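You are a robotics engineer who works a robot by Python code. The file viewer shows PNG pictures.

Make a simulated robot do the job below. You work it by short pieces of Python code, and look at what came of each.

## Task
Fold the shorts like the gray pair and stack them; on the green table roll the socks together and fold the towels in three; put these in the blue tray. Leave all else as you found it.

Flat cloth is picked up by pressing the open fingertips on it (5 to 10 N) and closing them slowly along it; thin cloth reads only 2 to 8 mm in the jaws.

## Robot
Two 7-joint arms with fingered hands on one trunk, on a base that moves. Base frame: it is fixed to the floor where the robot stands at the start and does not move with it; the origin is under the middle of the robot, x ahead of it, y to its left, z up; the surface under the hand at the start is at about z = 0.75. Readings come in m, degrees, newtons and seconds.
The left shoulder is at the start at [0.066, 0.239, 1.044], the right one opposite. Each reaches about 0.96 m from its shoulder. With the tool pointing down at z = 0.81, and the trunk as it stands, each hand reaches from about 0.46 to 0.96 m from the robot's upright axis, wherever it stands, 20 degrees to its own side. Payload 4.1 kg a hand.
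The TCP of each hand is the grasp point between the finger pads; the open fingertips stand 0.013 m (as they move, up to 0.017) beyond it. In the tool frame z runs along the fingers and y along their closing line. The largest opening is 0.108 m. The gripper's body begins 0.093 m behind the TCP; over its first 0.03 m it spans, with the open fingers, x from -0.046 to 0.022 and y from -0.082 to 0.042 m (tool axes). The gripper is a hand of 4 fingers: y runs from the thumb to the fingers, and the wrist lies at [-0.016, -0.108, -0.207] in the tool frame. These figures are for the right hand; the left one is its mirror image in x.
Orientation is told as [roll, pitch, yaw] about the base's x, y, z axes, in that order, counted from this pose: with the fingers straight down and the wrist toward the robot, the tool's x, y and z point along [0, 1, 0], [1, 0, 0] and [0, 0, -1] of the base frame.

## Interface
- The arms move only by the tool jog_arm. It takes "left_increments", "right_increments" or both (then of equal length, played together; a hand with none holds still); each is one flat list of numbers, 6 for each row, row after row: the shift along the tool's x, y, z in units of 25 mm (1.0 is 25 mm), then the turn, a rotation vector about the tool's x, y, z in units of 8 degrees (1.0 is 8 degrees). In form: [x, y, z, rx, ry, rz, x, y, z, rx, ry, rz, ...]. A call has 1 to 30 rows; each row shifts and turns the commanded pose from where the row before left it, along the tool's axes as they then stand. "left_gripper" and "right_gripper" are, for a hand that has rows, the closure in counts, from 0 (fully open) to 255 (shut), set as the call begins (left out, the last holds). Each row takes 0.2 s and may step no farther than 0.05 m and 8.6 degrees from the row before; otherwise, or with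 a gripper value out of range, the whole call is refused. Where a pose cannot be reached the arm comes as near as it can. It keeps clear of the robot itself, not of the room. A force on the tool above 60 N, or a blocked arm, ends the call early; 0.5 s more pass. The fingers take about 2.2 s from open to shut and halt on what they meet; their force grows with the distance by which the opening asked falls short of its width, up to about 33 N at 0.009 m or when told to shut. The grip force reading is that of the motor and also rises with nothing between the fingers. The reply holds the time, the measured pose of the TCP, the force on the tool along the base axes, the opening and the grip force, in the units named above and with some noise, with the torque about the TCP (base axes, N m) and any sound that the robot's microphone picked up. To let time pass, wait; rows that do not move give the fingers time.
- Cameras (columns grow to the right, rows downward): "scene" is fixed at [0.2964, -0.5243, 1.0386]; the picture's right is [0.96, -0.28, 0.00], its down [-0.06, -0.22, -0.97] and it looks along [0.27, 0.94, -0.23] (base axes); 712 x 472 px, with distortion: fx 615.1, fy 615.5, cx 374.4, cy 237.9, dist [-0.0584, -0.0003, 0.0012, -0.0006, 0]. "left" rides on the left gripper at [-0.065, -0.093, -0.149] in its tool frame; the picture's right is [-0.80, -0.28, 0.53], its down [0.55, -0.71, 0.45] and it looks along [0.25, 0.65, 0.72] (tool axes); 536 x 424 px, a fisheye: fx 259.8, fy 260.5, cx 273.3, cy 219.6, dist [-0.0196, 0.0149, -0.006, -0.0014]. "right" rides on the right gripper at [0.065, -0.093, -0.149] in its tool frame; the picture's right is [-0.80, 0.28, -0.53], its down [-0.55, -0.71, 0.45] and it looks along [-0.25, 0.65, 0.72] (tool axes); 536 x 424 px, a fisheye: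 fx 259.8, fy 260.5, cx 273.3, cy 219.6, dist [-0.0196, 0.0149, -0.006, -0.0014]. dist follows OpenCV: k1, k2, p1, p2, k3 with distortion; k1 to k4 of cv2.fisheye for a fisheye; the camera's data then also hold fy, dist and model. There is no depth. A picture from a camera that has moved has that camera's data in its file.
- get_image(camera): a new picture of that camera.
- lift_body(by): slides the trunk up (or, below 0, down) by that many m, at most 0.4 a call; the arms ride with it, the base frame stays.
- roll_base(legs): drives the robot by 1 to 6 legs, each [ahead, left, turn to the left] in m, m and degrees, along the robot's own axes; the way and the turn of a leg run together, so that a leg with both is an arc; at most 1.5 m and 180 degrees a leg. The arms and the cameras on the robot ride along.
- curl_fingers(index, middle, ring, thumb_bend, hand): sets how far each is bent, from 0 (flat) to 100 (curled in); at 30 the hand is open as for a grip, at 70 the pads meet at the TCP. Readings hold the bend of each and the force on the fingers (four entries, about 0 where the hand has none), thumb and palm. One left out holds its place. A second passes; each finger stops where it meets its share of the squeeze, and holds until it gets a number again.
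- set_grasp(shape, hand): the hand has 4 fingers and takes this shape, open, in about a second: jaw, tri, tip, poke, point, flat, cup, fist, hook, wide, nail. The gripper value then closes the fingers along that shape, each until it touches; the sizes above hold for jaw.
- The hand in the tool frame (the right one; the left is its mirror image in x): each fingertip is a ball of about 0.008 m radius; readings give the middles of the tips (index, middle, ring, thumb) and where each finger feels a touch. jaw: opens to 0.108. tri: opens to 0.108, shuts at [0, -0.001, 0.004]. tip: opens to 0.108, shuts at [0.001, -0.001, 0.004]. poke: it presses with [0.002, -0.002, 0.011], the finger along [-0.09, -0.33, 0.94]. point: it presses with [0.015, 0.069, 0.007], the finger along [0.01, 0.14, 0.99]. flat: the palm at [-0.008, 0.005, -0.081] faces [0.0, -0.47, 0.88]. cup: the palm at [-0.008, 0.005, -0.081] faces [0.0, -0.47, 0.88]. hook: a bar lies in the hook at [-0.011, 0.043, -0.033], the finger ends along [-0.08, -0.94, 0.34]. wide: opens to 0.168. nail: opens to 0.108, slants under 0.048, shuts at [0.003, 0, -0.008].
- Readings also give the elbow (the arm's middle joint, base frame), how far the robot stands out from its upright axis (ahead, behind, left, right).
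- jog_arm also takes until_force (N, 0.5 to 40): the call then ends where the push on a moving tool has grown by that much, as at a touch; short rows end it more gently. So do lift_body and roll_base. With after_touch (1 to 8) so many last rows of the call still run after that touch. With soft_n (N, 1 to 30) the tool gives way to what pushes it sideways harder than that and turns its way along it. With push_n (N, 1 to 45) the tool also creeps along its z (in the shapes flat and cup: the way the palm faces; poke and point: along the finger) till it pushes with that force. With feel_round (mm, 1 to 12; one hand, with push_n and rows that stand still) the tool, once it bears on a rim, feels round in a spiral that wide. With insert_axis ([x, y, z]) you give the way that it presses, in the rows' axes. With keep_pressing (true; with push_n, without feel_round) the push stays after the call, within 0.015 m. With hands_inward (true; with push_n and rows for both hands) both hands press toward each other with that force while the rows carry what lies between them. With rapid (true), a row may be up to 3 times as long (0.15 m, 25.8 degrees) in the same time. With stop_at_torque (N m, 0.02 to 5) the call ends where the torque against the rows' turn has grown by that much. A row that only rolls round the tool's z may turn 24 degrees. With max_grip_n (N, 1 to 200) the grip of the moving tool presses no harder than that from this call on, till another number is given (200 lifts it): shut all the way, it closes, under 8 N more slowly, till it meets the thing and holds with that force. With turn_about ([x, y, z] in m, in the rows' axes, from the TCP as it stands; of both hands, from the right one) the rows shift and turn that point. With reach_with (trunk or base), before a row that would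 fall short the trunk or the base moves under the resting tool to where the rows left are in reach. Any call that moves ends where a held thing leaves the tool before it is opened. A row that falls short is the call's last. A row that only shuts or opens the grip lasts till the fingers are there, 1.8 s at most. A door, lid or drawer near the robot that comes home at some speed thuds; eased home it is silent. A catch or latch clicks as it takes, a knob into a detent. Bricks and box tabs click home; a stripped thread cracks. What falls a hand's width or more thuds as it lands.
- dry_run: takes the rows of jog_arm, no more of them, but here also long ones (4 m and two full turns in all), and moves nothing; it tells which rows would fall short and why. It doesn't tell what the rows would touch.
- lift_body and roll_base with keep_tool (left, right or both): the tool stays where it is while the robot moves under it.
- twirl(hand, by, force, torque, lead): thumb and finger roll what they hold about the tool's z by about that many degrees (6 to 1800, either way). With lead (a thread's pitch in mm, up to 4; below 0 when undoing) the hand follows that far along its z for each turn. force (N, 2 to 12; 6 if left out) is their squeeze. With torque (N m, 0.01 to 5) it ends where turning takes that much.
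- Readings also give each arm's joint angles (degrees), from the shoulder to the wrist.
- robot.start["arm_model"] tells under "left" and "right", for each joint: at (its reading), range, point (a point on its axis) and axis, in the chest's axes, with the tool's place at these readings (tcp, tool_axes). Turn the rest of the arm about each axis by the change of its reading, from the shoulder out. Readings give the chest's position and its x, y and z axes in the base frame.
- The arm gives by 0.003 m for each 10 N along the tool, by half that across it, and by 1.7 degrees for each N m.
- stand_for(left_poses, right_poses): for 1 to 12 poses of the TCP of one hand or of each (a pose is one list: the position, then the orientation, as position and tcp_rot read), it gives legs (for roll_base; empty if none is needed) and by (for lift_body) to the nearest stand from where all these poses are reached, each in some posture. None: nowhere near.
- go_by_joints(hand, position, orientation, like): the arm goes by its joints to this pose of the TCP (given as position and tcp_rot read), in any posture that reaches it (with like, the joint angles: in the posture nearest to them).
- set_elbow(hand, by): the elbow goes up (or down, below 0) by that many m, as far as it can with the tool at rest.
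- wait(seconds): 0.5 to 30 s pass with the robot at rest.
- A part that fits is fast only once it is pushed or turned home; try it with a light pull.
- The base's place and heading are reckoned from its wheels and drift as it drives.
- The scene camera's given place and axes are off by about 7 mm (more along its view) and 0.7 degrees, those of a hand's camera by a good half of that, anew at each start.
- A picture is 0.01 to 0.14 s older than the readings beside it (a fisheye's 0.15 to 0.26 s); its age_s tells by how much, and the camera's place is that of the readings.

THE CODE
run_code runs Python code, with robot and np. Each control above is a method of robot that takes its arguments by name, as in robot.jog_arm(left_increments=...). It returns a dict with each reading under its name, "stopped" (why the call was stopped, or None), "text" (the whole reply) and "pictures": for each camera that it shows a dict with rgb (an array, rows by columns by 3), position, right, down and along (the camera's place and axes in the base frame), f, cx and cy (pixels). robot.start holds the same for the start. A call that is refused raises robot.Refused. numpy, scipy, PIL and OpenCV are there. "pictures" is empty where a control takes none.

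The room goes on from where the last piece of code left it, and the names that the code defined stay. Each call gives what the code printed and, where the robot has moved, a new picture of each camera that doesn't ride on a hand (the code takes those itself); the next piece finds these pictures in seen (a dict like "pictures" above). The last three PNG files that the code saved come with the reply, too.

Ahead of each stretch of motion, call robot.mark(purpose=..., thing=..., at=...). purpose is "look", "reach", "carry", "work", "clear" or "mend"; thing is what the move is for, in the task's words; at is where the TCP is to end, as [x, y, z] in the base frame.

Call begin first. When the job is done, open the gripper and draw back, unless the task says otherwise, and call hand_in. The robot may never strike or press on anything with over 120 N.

Request:
begin()

```text
The code runs in /workdir/runs/start0.
t: 0.0
left_position: [0.4346, 0.4836, 0.8807]
left_tcp_rot: [0.0, 0.0, 0.0]
left_wrist_force: [0.0, 0.0, 0.0]
left_moment: [0.0, 0.0, 0.0]
left_gripper_width: 0.1076
left_finger_force: 0.1
left_shape: jaw
left_bend: [30.0, 30.0, 30.0, 30.0]
left_finger forces: [0.0, 0.0, 0.0, 0.0, 0.1, 0.0]
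left_fingertips: [[-0.0089, 0.0609, 0.0039], [0.0096, 0.0611, 0.0044], [0.0285, 0.0625, 0.0003], [0.0071, -0.0616, 0.0015]]
left_joint angles: [-11.9, 68.3, 30.3, 139.9, 67.4, -87.1, 33.5]
left_elbow: [0.045, 0.601, 0.916]
right_position: [0.5579, 0.0669, 0.9324]
right_tcp_rot: [-0.1, 0.1, 0.0]
right_wrist_force: [0.0, 0.0, 0.0]
right_moment: [0.0, 0.0, 0.0]
right_gripper_width: 0.1076
right_finger_force: 0.2
right_shape: jaw
right_bend: [30.0, 30.0, 30.0, 30.0]
right_finger forces: [0.0, 0.0, 0.0, 0.0, 0.0, 0.0]
right_fingertips: [[0.0091, 0.0612, 0.0043], [-0.01, 0.0627, 0.0037], [-0.0282, 0.0614, 0.0002], [-0.0065, -0.0614, 0.0018]]
right_joint angles: [94.6, 31.4, -64.1, 100.9, -117.1, 96.6, -94.9]
right_elbow: [0.468, -0.283, 1.127]
trunk travel left (down, up): [-0.55, 0.39]
robot x, y, heading: [-0.0019, 0.0015, 0.0]
stands out: [0.64, 0.29, 0.68, 0.34]
chest position: [0.0033, 0.0021, 1.0431]
chest axes: [[1.0, 0.0, -0.0031], [0.0, 1.0, -0.002], [0.0031, 0.002, 1.0]]
at 0 s; pictures: scene
```

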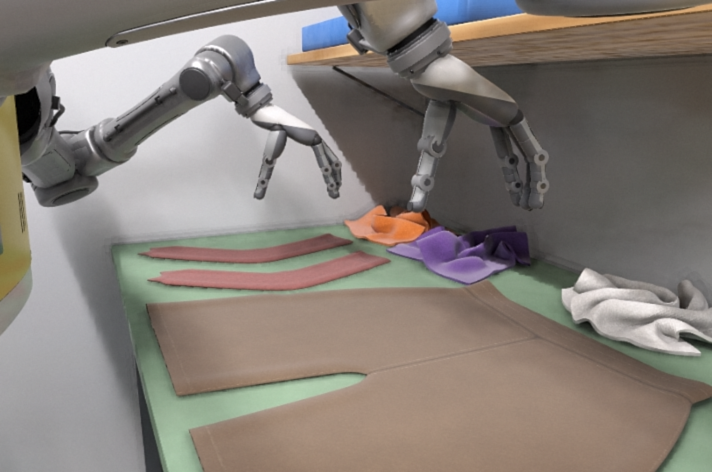

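```python
from PIL import Image
import os
print(os.getcwd())
print(robot.start.keys())
for c in ['scene','left','right']:
    r=robot.get_image(camera=c)
    p=r['pictures'][c]
    print(c,{k:v for k,v in p.items() if k!='rgb'})
    im=Image.fromarray(p['rgb'])
    im.resize((im.width*2,im.height*2),Image.LANCZOS).save(c+'.png')
print(robot.start['arm_model'])
```

```text
/workdir/runs/start0
dict_keys(['stopped', 'text', 't', 'left_position', 'left_tcp_rot', 'left_wrist_force', 'left_moment', 'left_gripper_width', 'left_finger_force', 'left_shape', 'left_bend', 'left_finger forces', 'left_fingertips', 'left_joint angles', 'left_elbow', 'right_position', 'right_tcp_rot', 'right_wrist_force', 'right_moment', 'right_gripper_width', 'right_finger_force', 'right_shape', 'right_bend', 'right_finger forces', 'right_fingertips', 'right_joint angles', 'right_elbow', 'trunk travel left (down, up)', 'robot x, y, heading', 'stands out', 'chest position', 'chest axes', 'pictures', 'arm_model'])
scene {'position': array([ 0.2964, -0.5243,  1.0386]), 'right': array([ 0.961 , -0.2765,  0.    ]), 'down': array([-0.0631, -0.2195, -0.9736]), 'along': array([ 0.2691,  0.9356, -0.2284]), 'f': 615.1, 'cx': 374.4, 'cy': 237.9, 'fy': 615.5, 'dist': array([-0.0584, -0.0003,  0.0012, -0.0006,  0.    ]), 'model': 'radial', 'age_s': 0.02}
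left {'position': array([0.3414, 0.4181, 1.0296]), 'right': array([-0.2827, -0.7977, -0.5327]), 'down': array([-0.7062,  0.5489, -0.4471]), 'along': array([ 0.6492,  0.2498, -0.7185]), 'f': 259.8, 'cx': 273.3, 'cy': 219.6, 'fy': 260.5, 'dist': array([-0.0196,  0.0149, -0.006 , -0.0014]), 'model': 'fisheye', 'age_s': 0.177}
right {'position': array([0.4648, 0.1332, 1.0816]), 'right': array([ 0.2839, -0.7975,  0.5324]), 'down': array([-0.7056, -0.5497, -0.4472]), 'along': array([ 0.6493, -0.2486, -0.7188]), 'f': 259.8, 'cx': 273.3, 'cy': 219.6, 'fy': 260.5, 'dist': array([-0.0196,  0.0149, -0.006 , -0.0014]), 'model': 'fisheye', 'age_s': 0.223}
{'left': {'at': [-11.87, 68.26, 30.35, 139.91, 67.39, -87.07, 33.47], 'range': [[-66.0, 170.0], [-23.0, 147.0], [-147.0, 147.0], [2.0, 144.0], [-164.0, 164.0], [-115.0, 115.0], [-172.0, 172.0]], 'point': [[0.0667, 0.1636, 0.0008], [0.0622, 0.237, 0.0014], [0.0475, 0.3433, -0.0395], [0.0423, 0.599, -0.1256], [0.1353, 0.5653, -0.0769], [0.3195, 0.4955, 0.0489], [0.3529, 0.4957, 0.0052]], 'axis': [[0.0009, -0.9547, -0.2974], [0.9792, 0.0612, -0.1934], [0.1282, -0.9256, 0.3561], [0.3591, -0.2914, -0.8867], [-0.6934, 0.5527, -0.4624], [-0.4386, -0.8328, -0.3376], [-0.6064, -0.003, 0.7952]], 'slides': [False, False, False, False, False, False, False], 'tcp': [0.4289, 0.4801, -0.1575], 'tool_axes': [[0.0001, 1.0, 0.0038], [1.0, -0.0001, 0.0058], [0.0058, 0.0038, -1.0]]}, 'right': {'at': [94.56, 31.4, -64.09, 100.94, -117.13, 96.61, -94.93], 'range': [[-66.0, 170.0], [-23.0, 147.0], [-147.0, 147.0], [2.0, 144.0], [-164.0, 164.0], [-115.0, 115.0], [-172.0, 172.0]], 'point': [[0.0667, -0.1678, 0.0002], [0.0883, -0.2345, 0.0225], [0.1993, -0.2588, 0.0396], [0.464, -0.2851, 0.0851], [0.4948, -0.1814, 0.1063], [0.4427, 0.0464, 0.0997], [0.476, 0.0465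, 0.056]], 'axis': [[-0.0009, -0.9559, 0.2936], [0.0826, -0.2927, -0.9526], [0.9659, -0.212, 0.1488], [-0.1815, -0.1442, 0.9728], [-0.0019, 0.9893, 0.1462], [-0.7924, 0.0877, -0.6036], [0.6061, 0.0024, -0.7954]], 'slides': [False, False, False, False, False, False, False], 'tcp': [0.5521, 0.0632, -0.1066], 'tool_axes': [[0.0, 1.0, 0.003], [1.0, 0.0, 0.0054], [0.0054, 0.003, -1.0]]}}
at 0 s; pictures: scene.png, left.png, right.png
```

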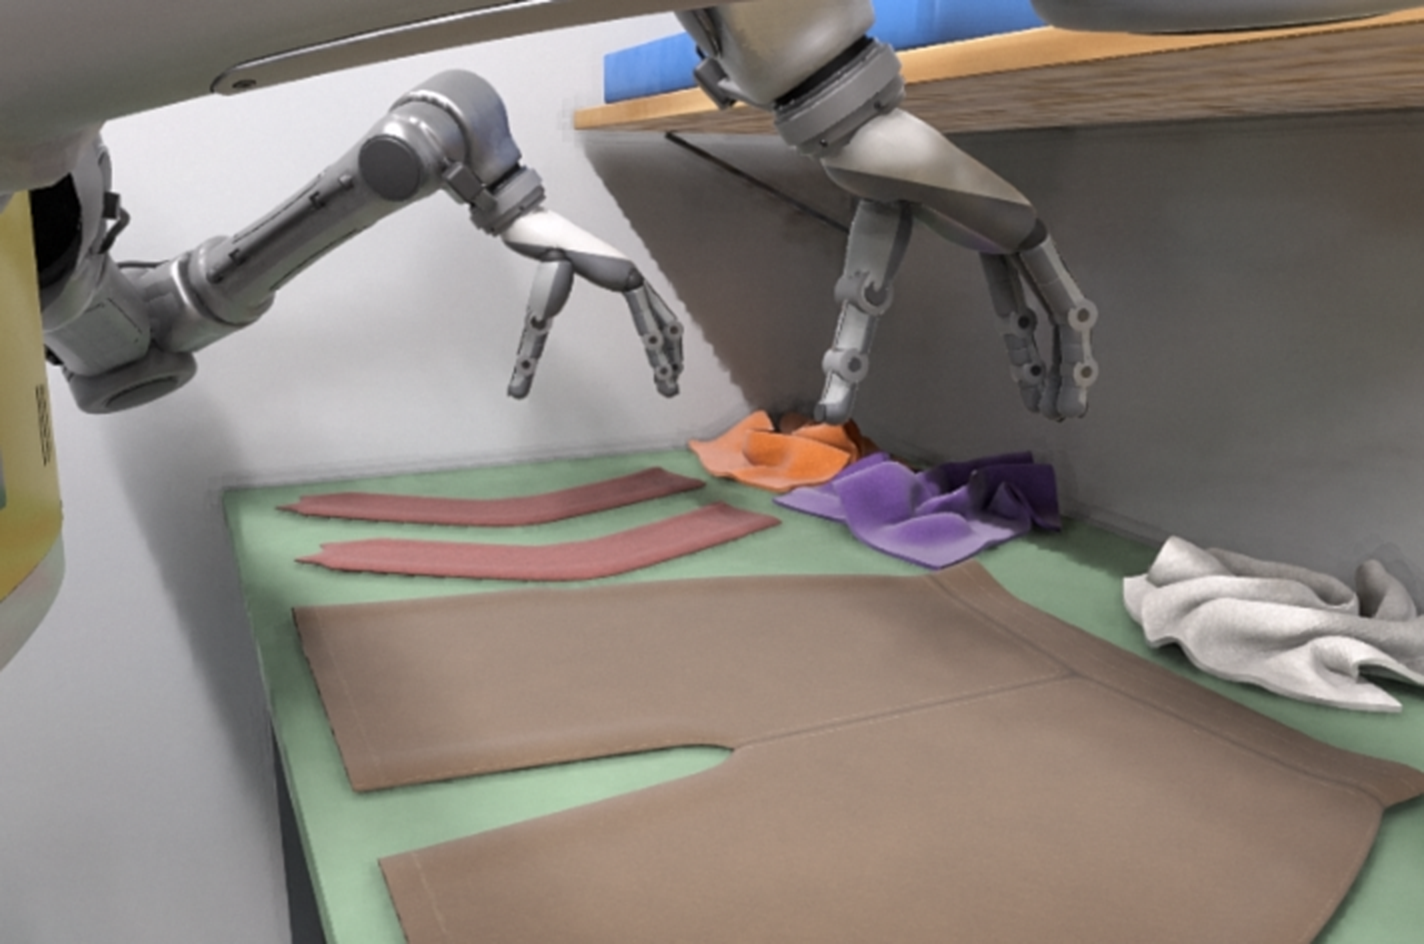

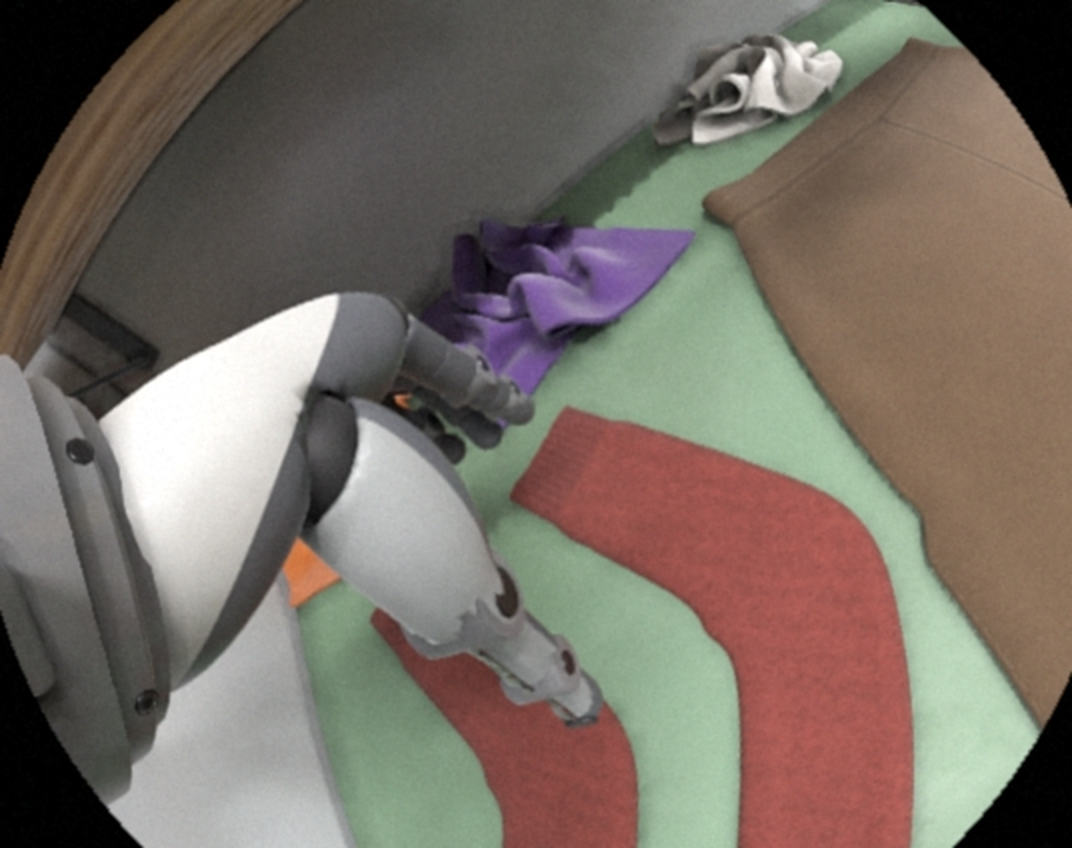

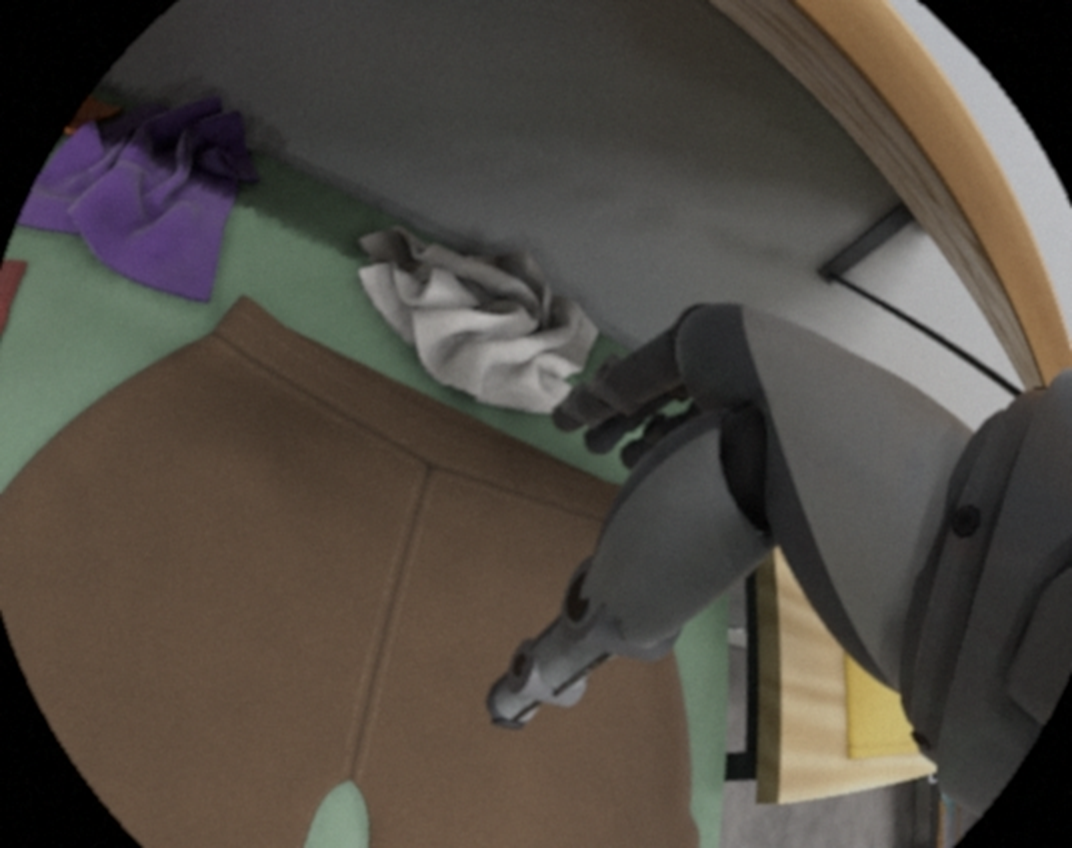

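```python
import cv2, time
from scipy.spatial.transform import Rotation as Rot
from PIL import ImageDraw
def proj(p,P):
    P=np.asarray(P,float); sh=P.shape[:-1]; P=P.reshape(-1,3)
    d=P-np.array(p['position'])
    X=d@np.array(p['right']);Y=d@np.array(p['down']);Z=d@np.array(p['along'])
    k=p['dist']
    if p['model']=='fisheye':
        r=np.hypot(X,Y)+1e-12; th=np.arctan2(r,Z)
        td=th*(1+k[0]*th**2+k[1]*th**4+k[2]*th**6+k[3]*th**8)
        u=p['f']*td*X/r+p['cx']; v=p['fy']*td*Y/r+p['cy']; ok=th<1.25
    else:
        Zs=np.where(Z>1e-3,Z,1e-3)
        x=X/Zs;y=Y/Zs;r2=x*x+y*y
        g=1+k[0]*r2+k[1]*r2**2+k[4]*r2**3
        xd=x*g+2*k[2]*x*y+k[3]*(r2+2*x*x); yd=y*g+k[2]*(r2+2*y*y)+2*k[3]*x*y
        u=p['f']*xd+p['cx'];v=p['fy']*yd+p['cy'];ok=(Z>1e-3)&(r2<1.2)
    u=np.where(ok,u,-1e4);v=np.where(ok,v,-1e4)
    return np.stack([u,v],-1).reshape(sh+(2,))
def ray(p,u,v):
    K=np.array([[p['f'],0,p['cx']],[0,p['fy'],p['cy']],[0,0,1.]])
    k=np.array(p['dist'],float)
    if p['model']=='fisheye':
        x=(u-p['cx'])/p['f'];y=(v-p['cy'])/p['fy'];td=np.hypot(x,y)+1e-12;th=td
        for i in range(30): th=td/(1+k[0]*th**2+k[1]*th**4+k[2]*th**6+k[3]*th**8)
        d=np.array([np.sin(th)*x/td,np.sin(th)*y/td,np.cos(th)])
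    else:
        x,y=cv2.undistortPoints(np.array([[[u,v]]],float),K,k)[0,0]; d=np.array([x,y,1.])
    w=d[0]*np.array(p['right'])+d[1]*np.array(p['down'])+d[2]*np.array(p['along'])
    return w/np.linalg.norm(w)
def onz(p,u,v,z=0.75):
    w=ray(p,u,v);o=np.array(p['position']);return o+w*(z-o[2])/w[2]
def tri(*obs):
    A=np.zeros((3,3));b=np.zeros(3)
    for p,u,v in obs:
        w=ray(p,u,v);M=np.eye(3)-np.outer(w,w);A+=M;b+=M@np.array(p['position'])
    X=np.linalg.solve(A,b)
    return X,[np.round(proj(p,X)-[u,v],1) for p,u,v in obs]
def ortho(p,xr=(0.3,1.1),yr=(-0.5,0.8),z=0.75,s=1000,grid=0.05,name=None):
    xs=np.arange(xr[1],xr[0],-1/s);ys=np.arange(yr[1],yr[0],-1/s)
    XX,YY=np.meshgrid(xs,ys,indexing='ij')
    uv=proj(p,np.stack([XX,YY,np.full_like(XX,z)],-1)).astype(np.float32)
    im=cv2.remap(p['rgb'],uv[...,0],uv[...,1],cv2.INTER_CUBIC)
    I=Image.fromarray(im)
    if grid:
        D=ImageDraw.Draw(I,'RGBA')
        for x in np.arange(np.ceil(xr[0]/grid-1e-6)*grid,xr[1]+1e-6,grid):
            r=(xr[1]-x)*s;D.line([(0,r),(I.width,r)],fill=(255,255,0,60));D.text((2,r),'%.2f'%x,fill=(255,255,0,255))
        for y in np.arange(np.ceil(yr[0]/grid-1e-6)*grid,yr[1]+1e-6,grid):
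            c=(yr[1]-y)*s;D.line([(c,0),(c,I.height)],fill=(255,255,0,60));D.text((c+2,2),'%.2f'%y,fill=(255,255,0,255))
    if name:I.save(name)
    return I
def pic(c,name=None,k=2):
    p=robot.get_image(camera=c)['pictures'][c]
    if name: show(p,name,k)
    return p
def show(p,name,k=2,box=None,gamma=1):
    a=p['rgb']
    if gamma!=1:a=(255*(a/255.)**gamma).astype(np.uint8)
    im=Image.fromarray(a)
    if box: im=im.crop(box)
    im.resize((int(im.width*k),int(im.height*k)),Image.LANCZOS).save(name)
S0=pic('scene');L0=pic('left');R0=pic('right')
ortho(S0,name='a.png');ortho(L0,name='b.png');ortho(R0,xr=(0.2,1.1),yr=(-0.9,0.6),name='c.png')
```

```text
at 0 s; pictures: a.png, b.png, c.png
```

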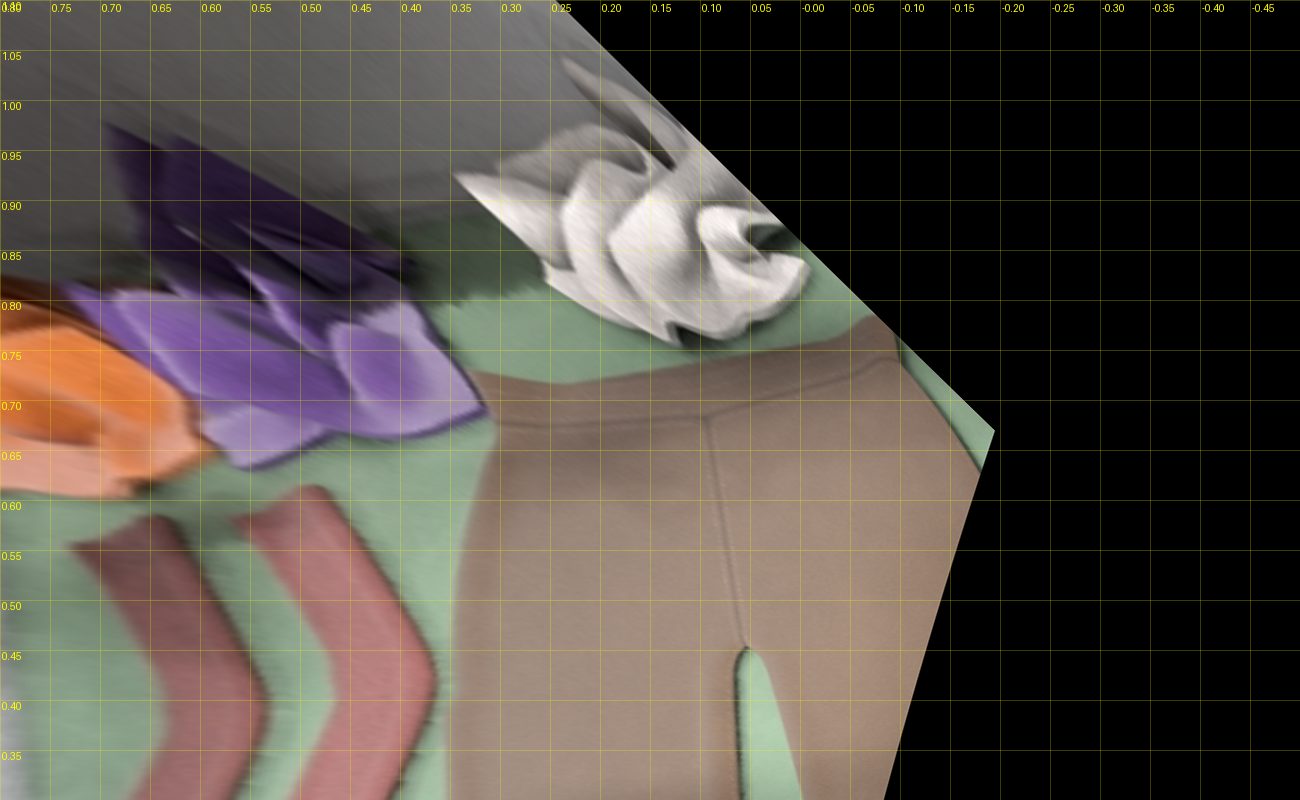

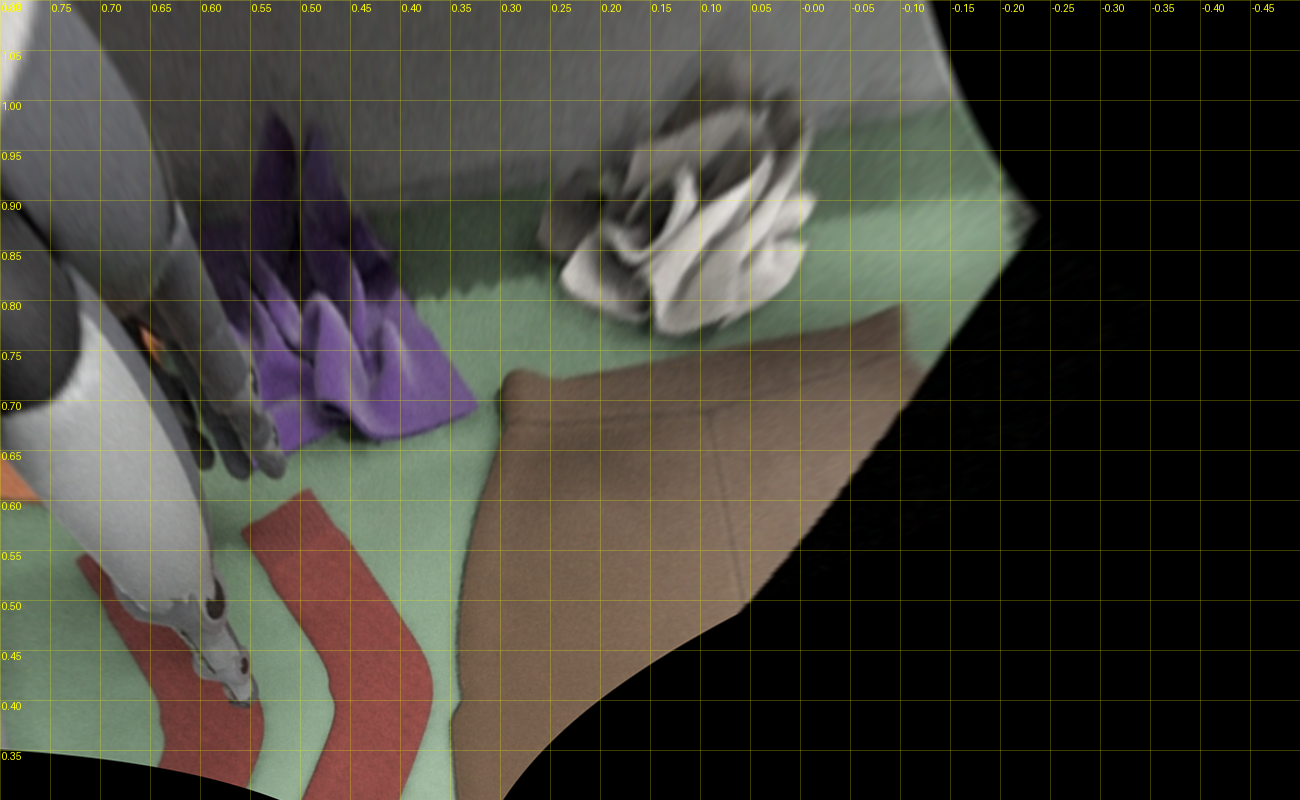

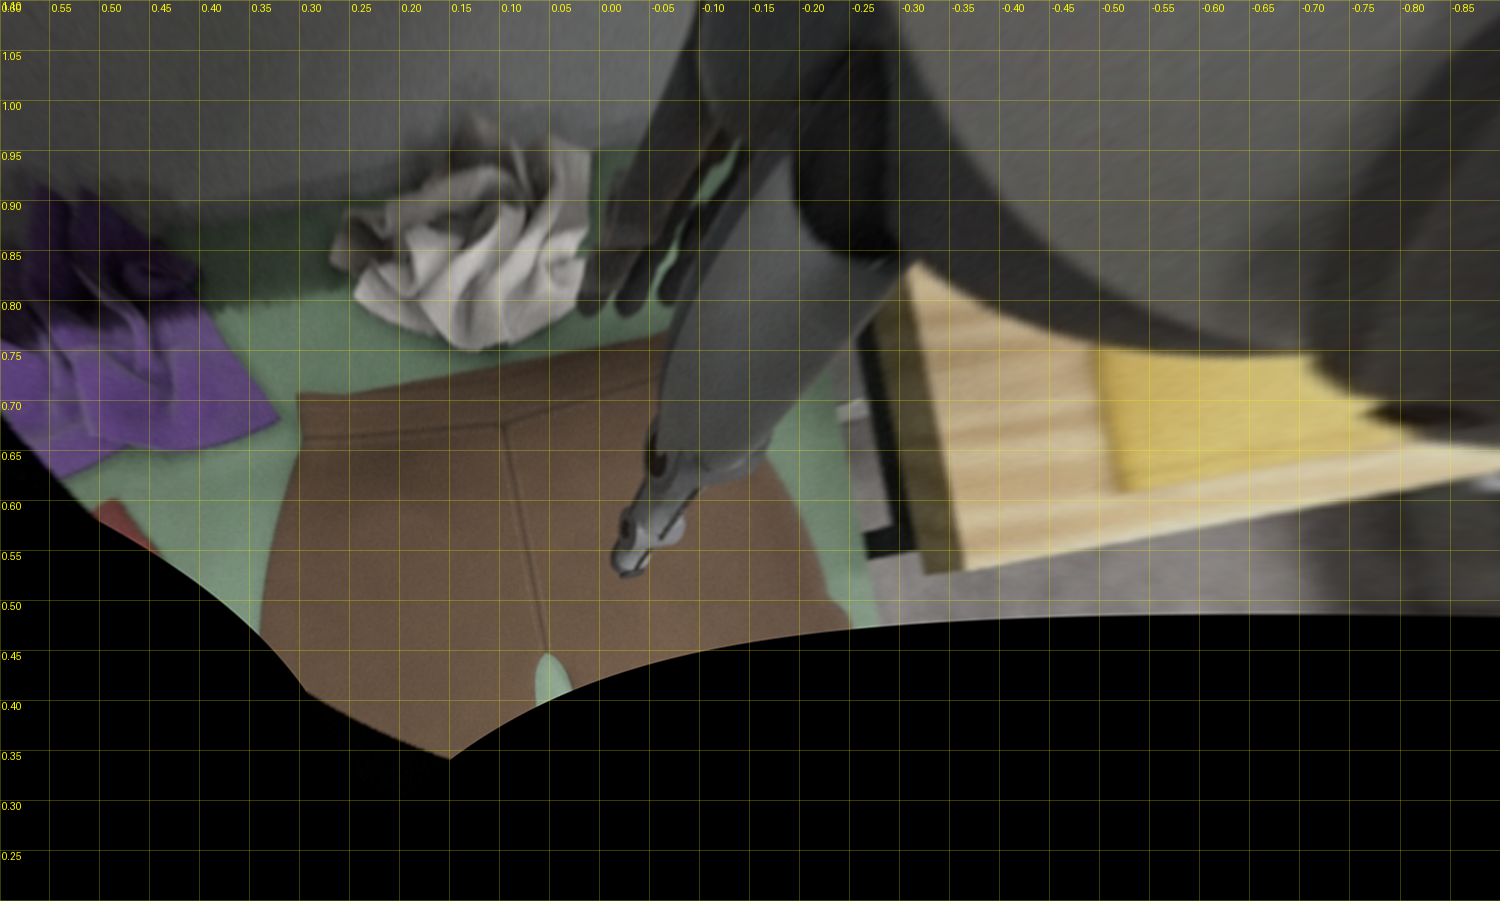

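```python
ortho(S0,xr=(0.05,1.1),yr=(-0.4,1.0),name='a.png')
show(S0,'b.png',3,box=(250,0,712,260),gamma=0.7)
show(R0,'c.png',4,box=(300,200,536,424),gamma=0.7)
```

```text
at 0 s; pictures: a.png, b.png, c.png
```

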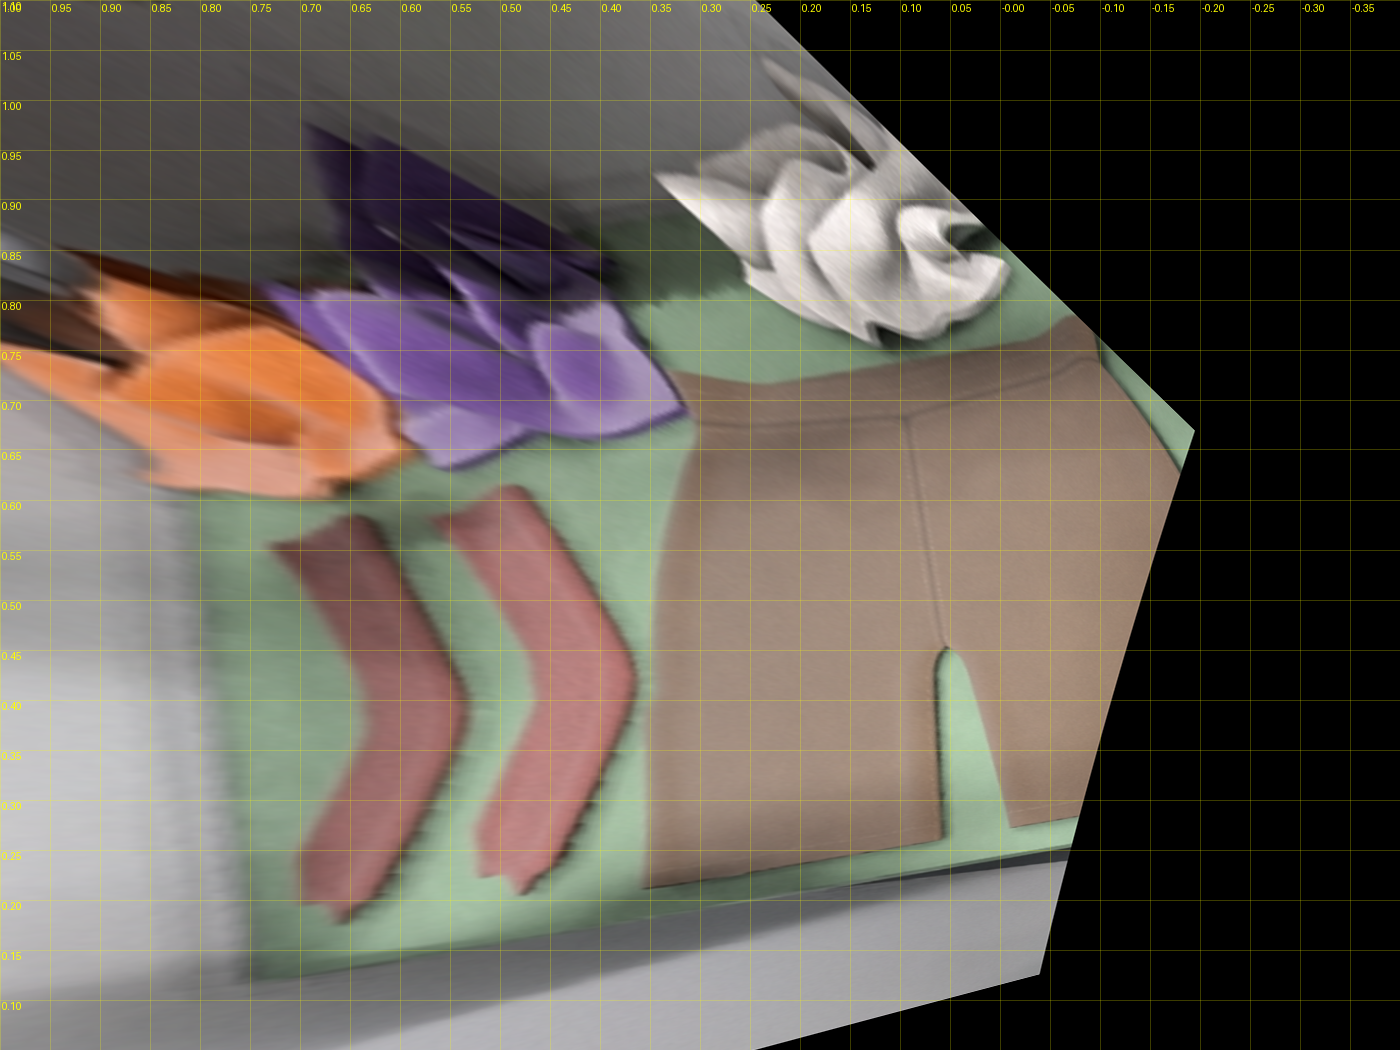

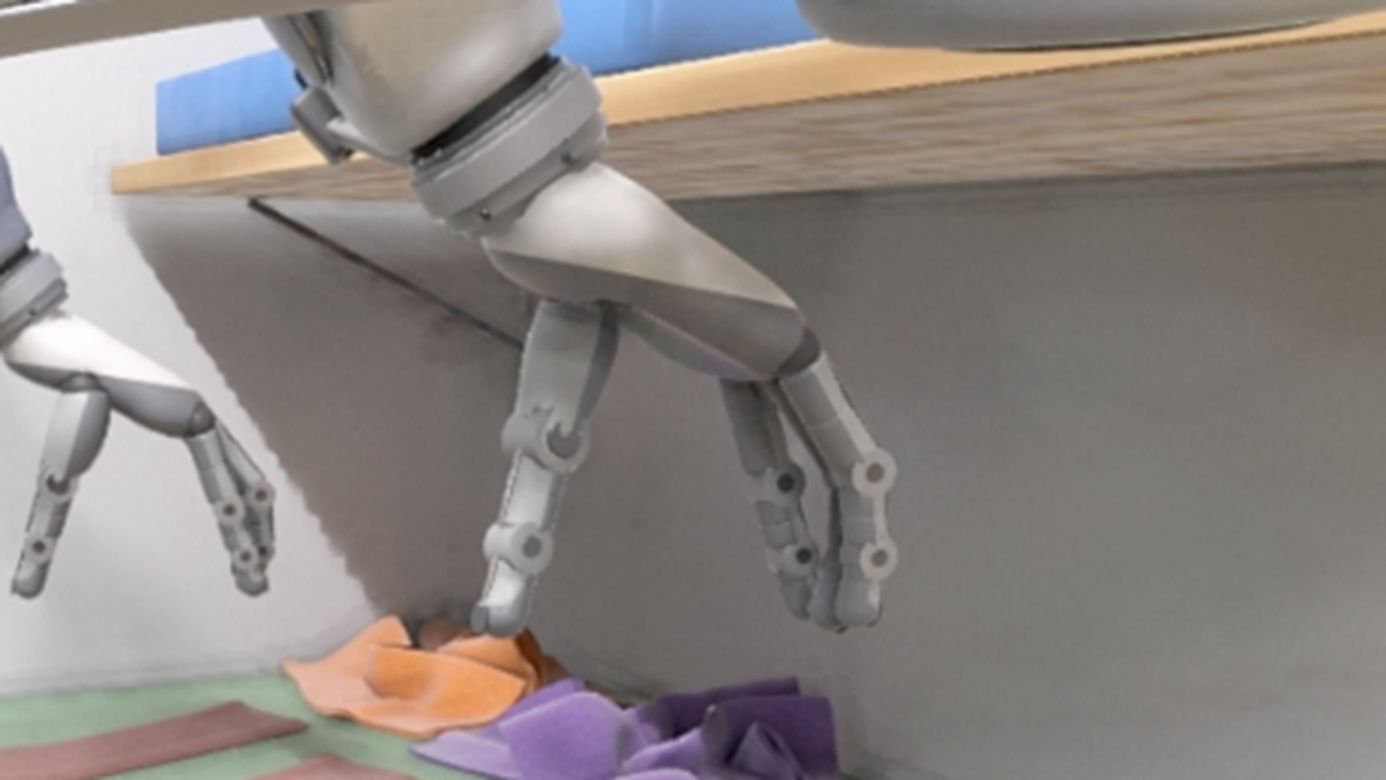

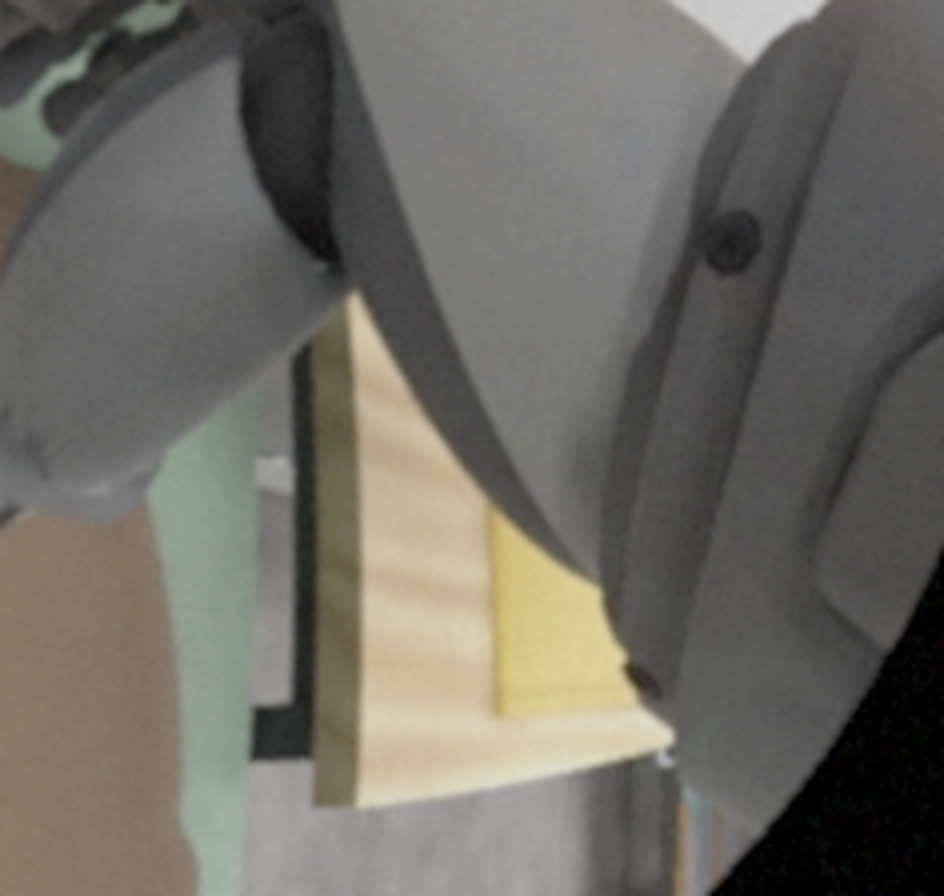

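```python
# shelf front lower edge: planes from two cameras
def plane(p,pts):
    W=np.array([ray(p,u,v) for u,v in pts]);n=np.linalg.svd(W)[2][-1];return n,n@np.array(p['position']),W@n
ps=[(250+113/3,195/3),(250+620/3,123/3),(250+1000/3,77/3),(250+1380/3,33/3)]
pr=[(795/2,2/2),(900/2,115/2),(985/2,245/2),(1038/2,385/2)]
n1,d1,e1=plane(S0,ps);n2,d2,e2=plane(R0,pr);print(e1,e2)
dirn=np.cross(n1,n2);dirn/=np.linalg.norm(dirn);print(dirn)
for y in [0.8,0.4,0,-0.3]:
    print(np.linalg.solve(np.array([n1,n2,[0,1,0]]),[d1,d2,y]))
# table edge
for uv in [(112,245),(125,310),(140,385),(162,470)]: print(onz(S0,*uv))
print(robot.start['text'])
```

```text
[ 5.44096403e-04 -9.44717729e-04  8.09966629e-05  3.63374851e-04] [ 0.00460356 -0.0028373  -0.00733426  0.00627208]
[ 0.97189442 -0.19219755  0.13594609]
[-3.76356509  0.8         0.48364093]
[-1.74086619  0.4         0.76657085]
[0.28183271 0.         1.04950077]
[ 1.79885689 -0.3         1.26169821]
[0.12079395 0.74351385 0.75      ]
[0.18565067 0.33542628 0.75      ]
[0.22396616 0.0916632  0.75      ]
[ 0.25240766 -0.06849883  0.75      ]
t: 0.0
left_position: [0.4346, 0.4836, 0.8807]
left_tcp_rot: [0.0, 0.0, 0.0]
left_wrist_force: [0.0, 0.0, 0.0]
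left_moment: [0.0, 0.0, 0.0]
left_gripper_width: 0.1076
left_finger_force: 0.1
left_shape: jaw
left_bend: [30.0, 30.0, 30.0, 30.0]
left_finger forces: [0.0, 0.0, 0.0, 0.0, 0.1, 0.0]
left_fingertips: [[-0.0089, 0.0609, 0.0039], [0.0096, 0.0611, 0.0044], [0.0285, 0.0625, 0.0003], [0.0071, -0.0616, 0.0015]]
left_joint angles: [-11.9, 68.3, 30.3, 139.9, 67.4, -87.1, 33.5]
left_elbow: [0.045, 0.601, 0.916]
right_position: [0.5579, 0.0669, 0.9324]
right_tcp_rot: [-0.1, 0.1, 0.0]
right_wrist_force: [0.0, 0.0, 0.0]
right_moment: [0.0, 0.0, 0.0]
right_gripper_width: 0.1076
right_finger_force: 0.2
right_shape: jaw
right_bend: [30.0, 30.0, 30.0, 30.0]
right_finger forces: [0.0, 0.0, 0.0, 0.0, 0.0, 0.0]
right_fingertips: [[0.0091, 0.0612, 0.0043], [-0.01, 0.0627, 0.0037], [-0.0282, 0.0614, 0.0002], [-0.0065, -0.0614, 0.0018]]
right_joint angles: [94.6, 31.4, -64.1, 100.9, -117.1, 96.6, -94.9]
right_elbow: [0.468, -0.283, 1.127]
trunk travel left (down, up): [-0.55, 0.39]
robot x, y, heading: [-0.0019, 0.0015, 0.0]
stands out: [0.64, 0.29, 0.68, 0.34]
chest position: [0.0033, 0.0021, 1.0431]
chest axes: [[1.0, 0.0, -0.0031], [0.0, 1.0, -0.002], [0.0031, 0.002, 1.0]]
at 0 s; pictures: none, as the robot has not moved
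```

```python
th=np.radians(9.2);A=np.array([np.cos(th),np.sin(th),0]);B=np.array([-np.sin(th),np.cos(th),0]);Zv=np.array([0,0,1.])
def T(P):P=np.asarray(P,float);return np.array([P@A,P@B,P[2]])
for uv in [(112,245),(125,310),(140,385),(162,470),(200,235),(340,224),(540,260),(570,268)]: print(T(onz(S0,*uv)))
def onplane(p,u,v,n,d):
    w=ray(p,u,v);o=np.array(p['position']);return o+w*(d-o@n)/(w@n)
for uv in [(287.5,65),(287.5,56),(302,51),(302,27)]:
    print('shelf',T(onplane(S0,*uv,B,0.72)))
for a in [0.6,0.65,0.7,0.75]:
    print(a,[np.round(T(onplane(S0,*uv,A,a)),3) for uv in ps],[np.round(T(onplane(R0,*uv,A,a)),3) for uv in pr])
print(T(onz(L0,640/2,135/2)),T(onz(L0,540/2,215/2)),T(onz(R0,300/2,165/2)),T(onz(R0,727/2,620/2)),T(onz(R0,722/2,840/2)))
```

```text
[0.23811396 0.7146368  0.75      ]
[0.23689086 0.30142939 0.75      ]
[0.23574034 0.05467609 0.75      ]
[ 0.23820908 -0.10797292  0.75      ]
[0.41281992 0.72906816 0.75      ]
[0.72167871 0.70614043 0.75      ]
[0.92784945 0.2651582  0.75      ]
[0.94015544 0.20185935 0.75      ]
shelf [0.61268736 0.72       1.09896893]
shelf [0.61321002 0.72       1.11735787]
shelf [0.64541908 0.72       1.12830695]
shelf [0.64656883 0.72       1.17729737]
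0.6 [array([0.6  , 0.679, 1.097]), array([0.6  , 0.047, 1.098]), array([ 0.6  , -0.151,  1.097]), array([ 0.6  , -0.272,  1.096])] [array([0.6  , 0.029, 1.099]), array([ 0.6  , -0.007,  1.099]), array([ 0.6  , -0.055,  1.099]), array([ 0.6  , -0.13 ,  1.096])]
0.65 [array([0.65 , 0.837, 1.104]), array([0.65 , 0.125, 1.105]), array([ 0.65 , -0.098,  1.104]), array([ 0.65 , -0.234,  1.104])] [array([0.65 , 0.017, 1.106]), array([ 0.65 , -0.034,  1.107]), array([ 0.65 , -0.102,  1.107]), array([ 0.65 , -0.208,  1.102])]
0.7 [array([0.7  , 0.996, 1.112]), array([0.7  , 0.204, 1.113]), array([ 0.7  , -0.045,  1.111]), array([ 0.7  , -0.197,  1.111])] [array([0.7  , 0.005, 1.113]), array([ 0.7  , -0.061,  1.114]), array([ 0.7  , -0.149,  1.114]), array([ 0.7  , -0.286,  1.107])]
0.75 [array([0.75 , 1.155, 1.119]), array([0.75 , 0.282, 1.12 ]), array([0.75 , 0.008, 1.119]), array([ 0.75 , -0.16 ,  1.118])] [array([ 0.75 , -0.007,  1.12 ]), array([ 0.75 , -0.087,  1.121]), array([ 0.75 , -0.196,  1.122]), array([ 0.75 , -0.364,  1.113])]
[0.93760967 0.11823114 0.75      ] [0.93898415 0.27581989 0.75      ] [0.93589945 0.24093231 0.75      ] [ 0.65472609 -0.34317765  0.75      ] [ 0.42963722 -0.356895    0.75      ]
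at 0 s; pictures: none, as the robot has not moved
```

```python
RB=np.array([[0,1,0],[1,0,0],[0,0,-1.]]).T
def Rm(rpy): return Rot.from_euler('xyz',rpy,degrees=True).as_matrix()@RB
def rpy_of(R): return Rot.from_matrix(R@RB.T).as_euler('xyz',degrees=True)
def W(a,b,z): return a*A+b*B+z*Zv
TH=9.2
def Rt(yaw=0,pitch=0,roll=0): return Rm([roll,pitch,yaw+TH])
ST=dict(robot.start)
def upd(r):
    for k,v in r.items():
        if k!='pictures': ST[k]=v
    return r
def pose(h): return np.array(ST[h+'_position'],float),Rm(ST[h+'_tcp_rot'])
def rep(r=None):
    if r is not None: upd(r)
    print('t',ST['t'],'stopped',ST.get('stopped'))
    for h in ['left','right']:
        p,R=pose(h);e=np.array(ST[h+'_tcp_rot'],float)
        print(' ',h,'T',np.round(T(p),4),'rpy',np.round(e-[0,0,TH],1),'F',ST[h+'_wrist_force'],'w',ST[h+'_gripper_width'],'ff',ST[h+'_finger_force'],'elb',np.round(T(ST[h+'_elbow']),2),'q',ST[h+'_joint angles'])
    print('  base',ST['robot x, y, heading'],'chest',ST['chest position'])
def torows(p0,R0_,poses):
    out=[];p,R=p0,R0_
    for q,Q in poses:
        out+=list(R.T@(q-p)/0.025)+list(np.degrees(Rot.from_matrix(R.T@Q).as_rotvec())/8)
        p,R=q,Q
    return [float(x) for x in out]
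def dense(p0,R0_,wps,m=60):
    P=[p0];Q=[R0_]
    for q,R in wps:
        pa,Ra=P[-1],Q[-1];rv=Rot.from_matrix(Ra.T@R).as_rotvec()
        for i in range(1,m+1):
            P.append(pa+(np.asarray(q)-pa)*i/m);Q.append(Ra@Rot.from_rotvec(rv*i/m).as_matrix())
    return np.array(P),Q
def plan(tg,v=0.04,w=7.5,n=None,start=None,ease=True):
    # tg: {hand:[(pos,R),...]} equal number of waypoints for each hand -> rows
    D={h:dense(*(start[h] if start else pose(h)),tg[h]) for h in tg}
    c=None
    for h,(P,Q) in D.items():
        dl=np.linalg.norm(np.diff(P,axis=0),axis=1)/v
        da=np.array([np.degrees(Rot.from_matrix(Q[i].T@Q[i+1]).magnitude()) for i in range(len(Q)-1)])/w
        ci=np.maximum(dl,da);c=ci if c is None else np.maximum(c,ci)
    s=np.concatenate([[0],np.cumsum(c+1e-9)]);L=s[-1]
    if n is None: n=max(1,int(np.ceil(L+(1 if ease and L>2 else 0))))
    st=np.ones(n)
    if ease and n>=4: st[0]=st[-1]=0.5
    tt=np.cumsum(st)/st.sum()*L
    idx=np.interp(tt,s,np.arange(len(s)))
    out={}
    for h,(P,Q) in D.items():
        ps=[]
        for x in idx:
            i=min(int(x),len(P)-2);f=x-i
            ps.append((P[i]+(P[i+1]-P[i])*f,Q[i]@Rot.from_rotvec(Rot.from_matrix(Q[i].T@Q[i+1]).as_rotvec()*f).as_matrix()))
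        out[h+'_increments']=torows(P[0],Q[0],ps)
    return out
def short(r):
    t=r['text'];print(t[:900])
def dry(tg,**k):
    rows=plan(tg,**k);r=robot.dry_run(**rows);print(len(list(rows.values())[0])//6,'rows:',r['text'][:700]);return r
def go(tg,v=0.04,w=7.5,n=None,ease=True,hold=0,quiet=False,**k):
    rows=plan(tg,v=v,w=w,n=n,ease=ease)
    for key in rows: rows[key]=rows[key]+[0.]*6*hold
    N=len(list(rows.values())[0])//6
    parts=int(np.ceil(N/30));per=int(np.ceil(N/parts))
    for i in range(parts):
        r=robot.jog_arm(**{key:val[i*per*6:(i+1)*per*6] for key,val in rows.items()},**k);upd(r)
        if r['stopped']:break
    if not quiet: rep()
    return r
rep()
tgL=[(W(0.47,0.38,1.0),Rt(-5)),(W(0.46,0.36,1.30),Rt(10,-10))]
tgR=[(W(0.48,-0.10,1.02),Rt(-20)),(W(0.44,-0.28,1.30),Rt(-30,-10))]
r=dry({'left':tgL,'right':tgR});print(r.keys())
```

```text
t 0.0 stopped None
  left T [0.5063 0.4079 0.8807] rpy [ 0.   0.  -9.2] F [0.0, 0.0, 0.0] w 0.1076 ff 0.1 elb [0.14 0.59 0.92] q [-11.9, 68.3, 30.3, 139.9, 67.4, -87.1, 33.5]
  right T [ 0.5614 -0.0232  0.9324] rpy [-0.1  0.1 -9.2] F [0.0, 0.0, 0.0] w 0.1076 ff 0.2 elb [ 0.42 -0.35  1.13] q [94.6, 31.4, -64.1, 100.9, -117.1, 96.6, -94.9]
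  base [-0.0019, 0.0015, 0.0] chest [0.0033, 0.0021, 1.0431]
13 rows: every row is in reach
left fingertips at the last pose, as now bent (base frame): [[0.455, 0.439, 1.308], [0.449, 0.457, 1.308], [0.444, 0.474, 1.312], [0.336, 0.414, 1.289]]
right fingertips at the last pose, as now bent (base frame): [[0.537, -0.221, 1.307], [0.532, -0.239, 1.307], [0.525, -0.256, 1.311], [0.419, -0.193, 1.288]]
dict_keys(['stopped', 'text', 'every row is in reach', 'left fingertips at the last pose, as now bent (base frame)', 'right fingertips at the last pose, as now bent (base frame)', 'pictures'])
at 0 s; pictures: scene
```

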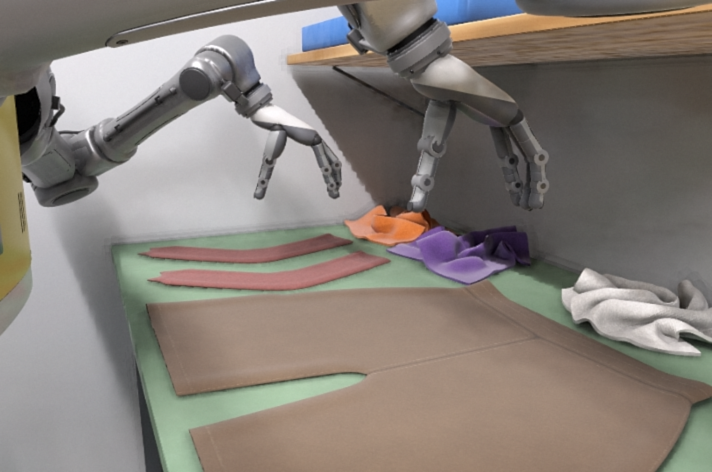

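```python
robot.mark(purpose="look",thing="gray pair and blue tray",at=list(W(0.44,-0.28,1.30)))
go({'left':tgL,'right':tgR},v=0.035)
time.sleep(0.3)
L1=pic('left','a.png');R1=pic('right','b.png')
```

```text
t 4.3 stopped None
  left T [0.4581 0.3587 1.3014] rpy [  0.  -10.1  10. ] F [-1.7, 0.9, 0.1] w 0.1076 ff 0.0 elb [0.17 0.55 1.24] q [3.5, 117.2, 59.3, 113.4, 103.1, -104.5, 58.0]
  right T [ 0.4397 -0.2807  1.3001] rpy [  0.1 -10.  -30. ] F [0.1, -0.3, -0.3] w 0.1076 ff 0.0 elb [ 0.15 -0.49  1.36] q [143.1, 73.1, -84.5, 94.9, -85.3, 104.6, -113.8]
  base [-0.0019, 0.0015, 0.0] chest [0.0022, 0.0007, 1.0433]
at 4 s; pictures: scene, a.png, b.png
```

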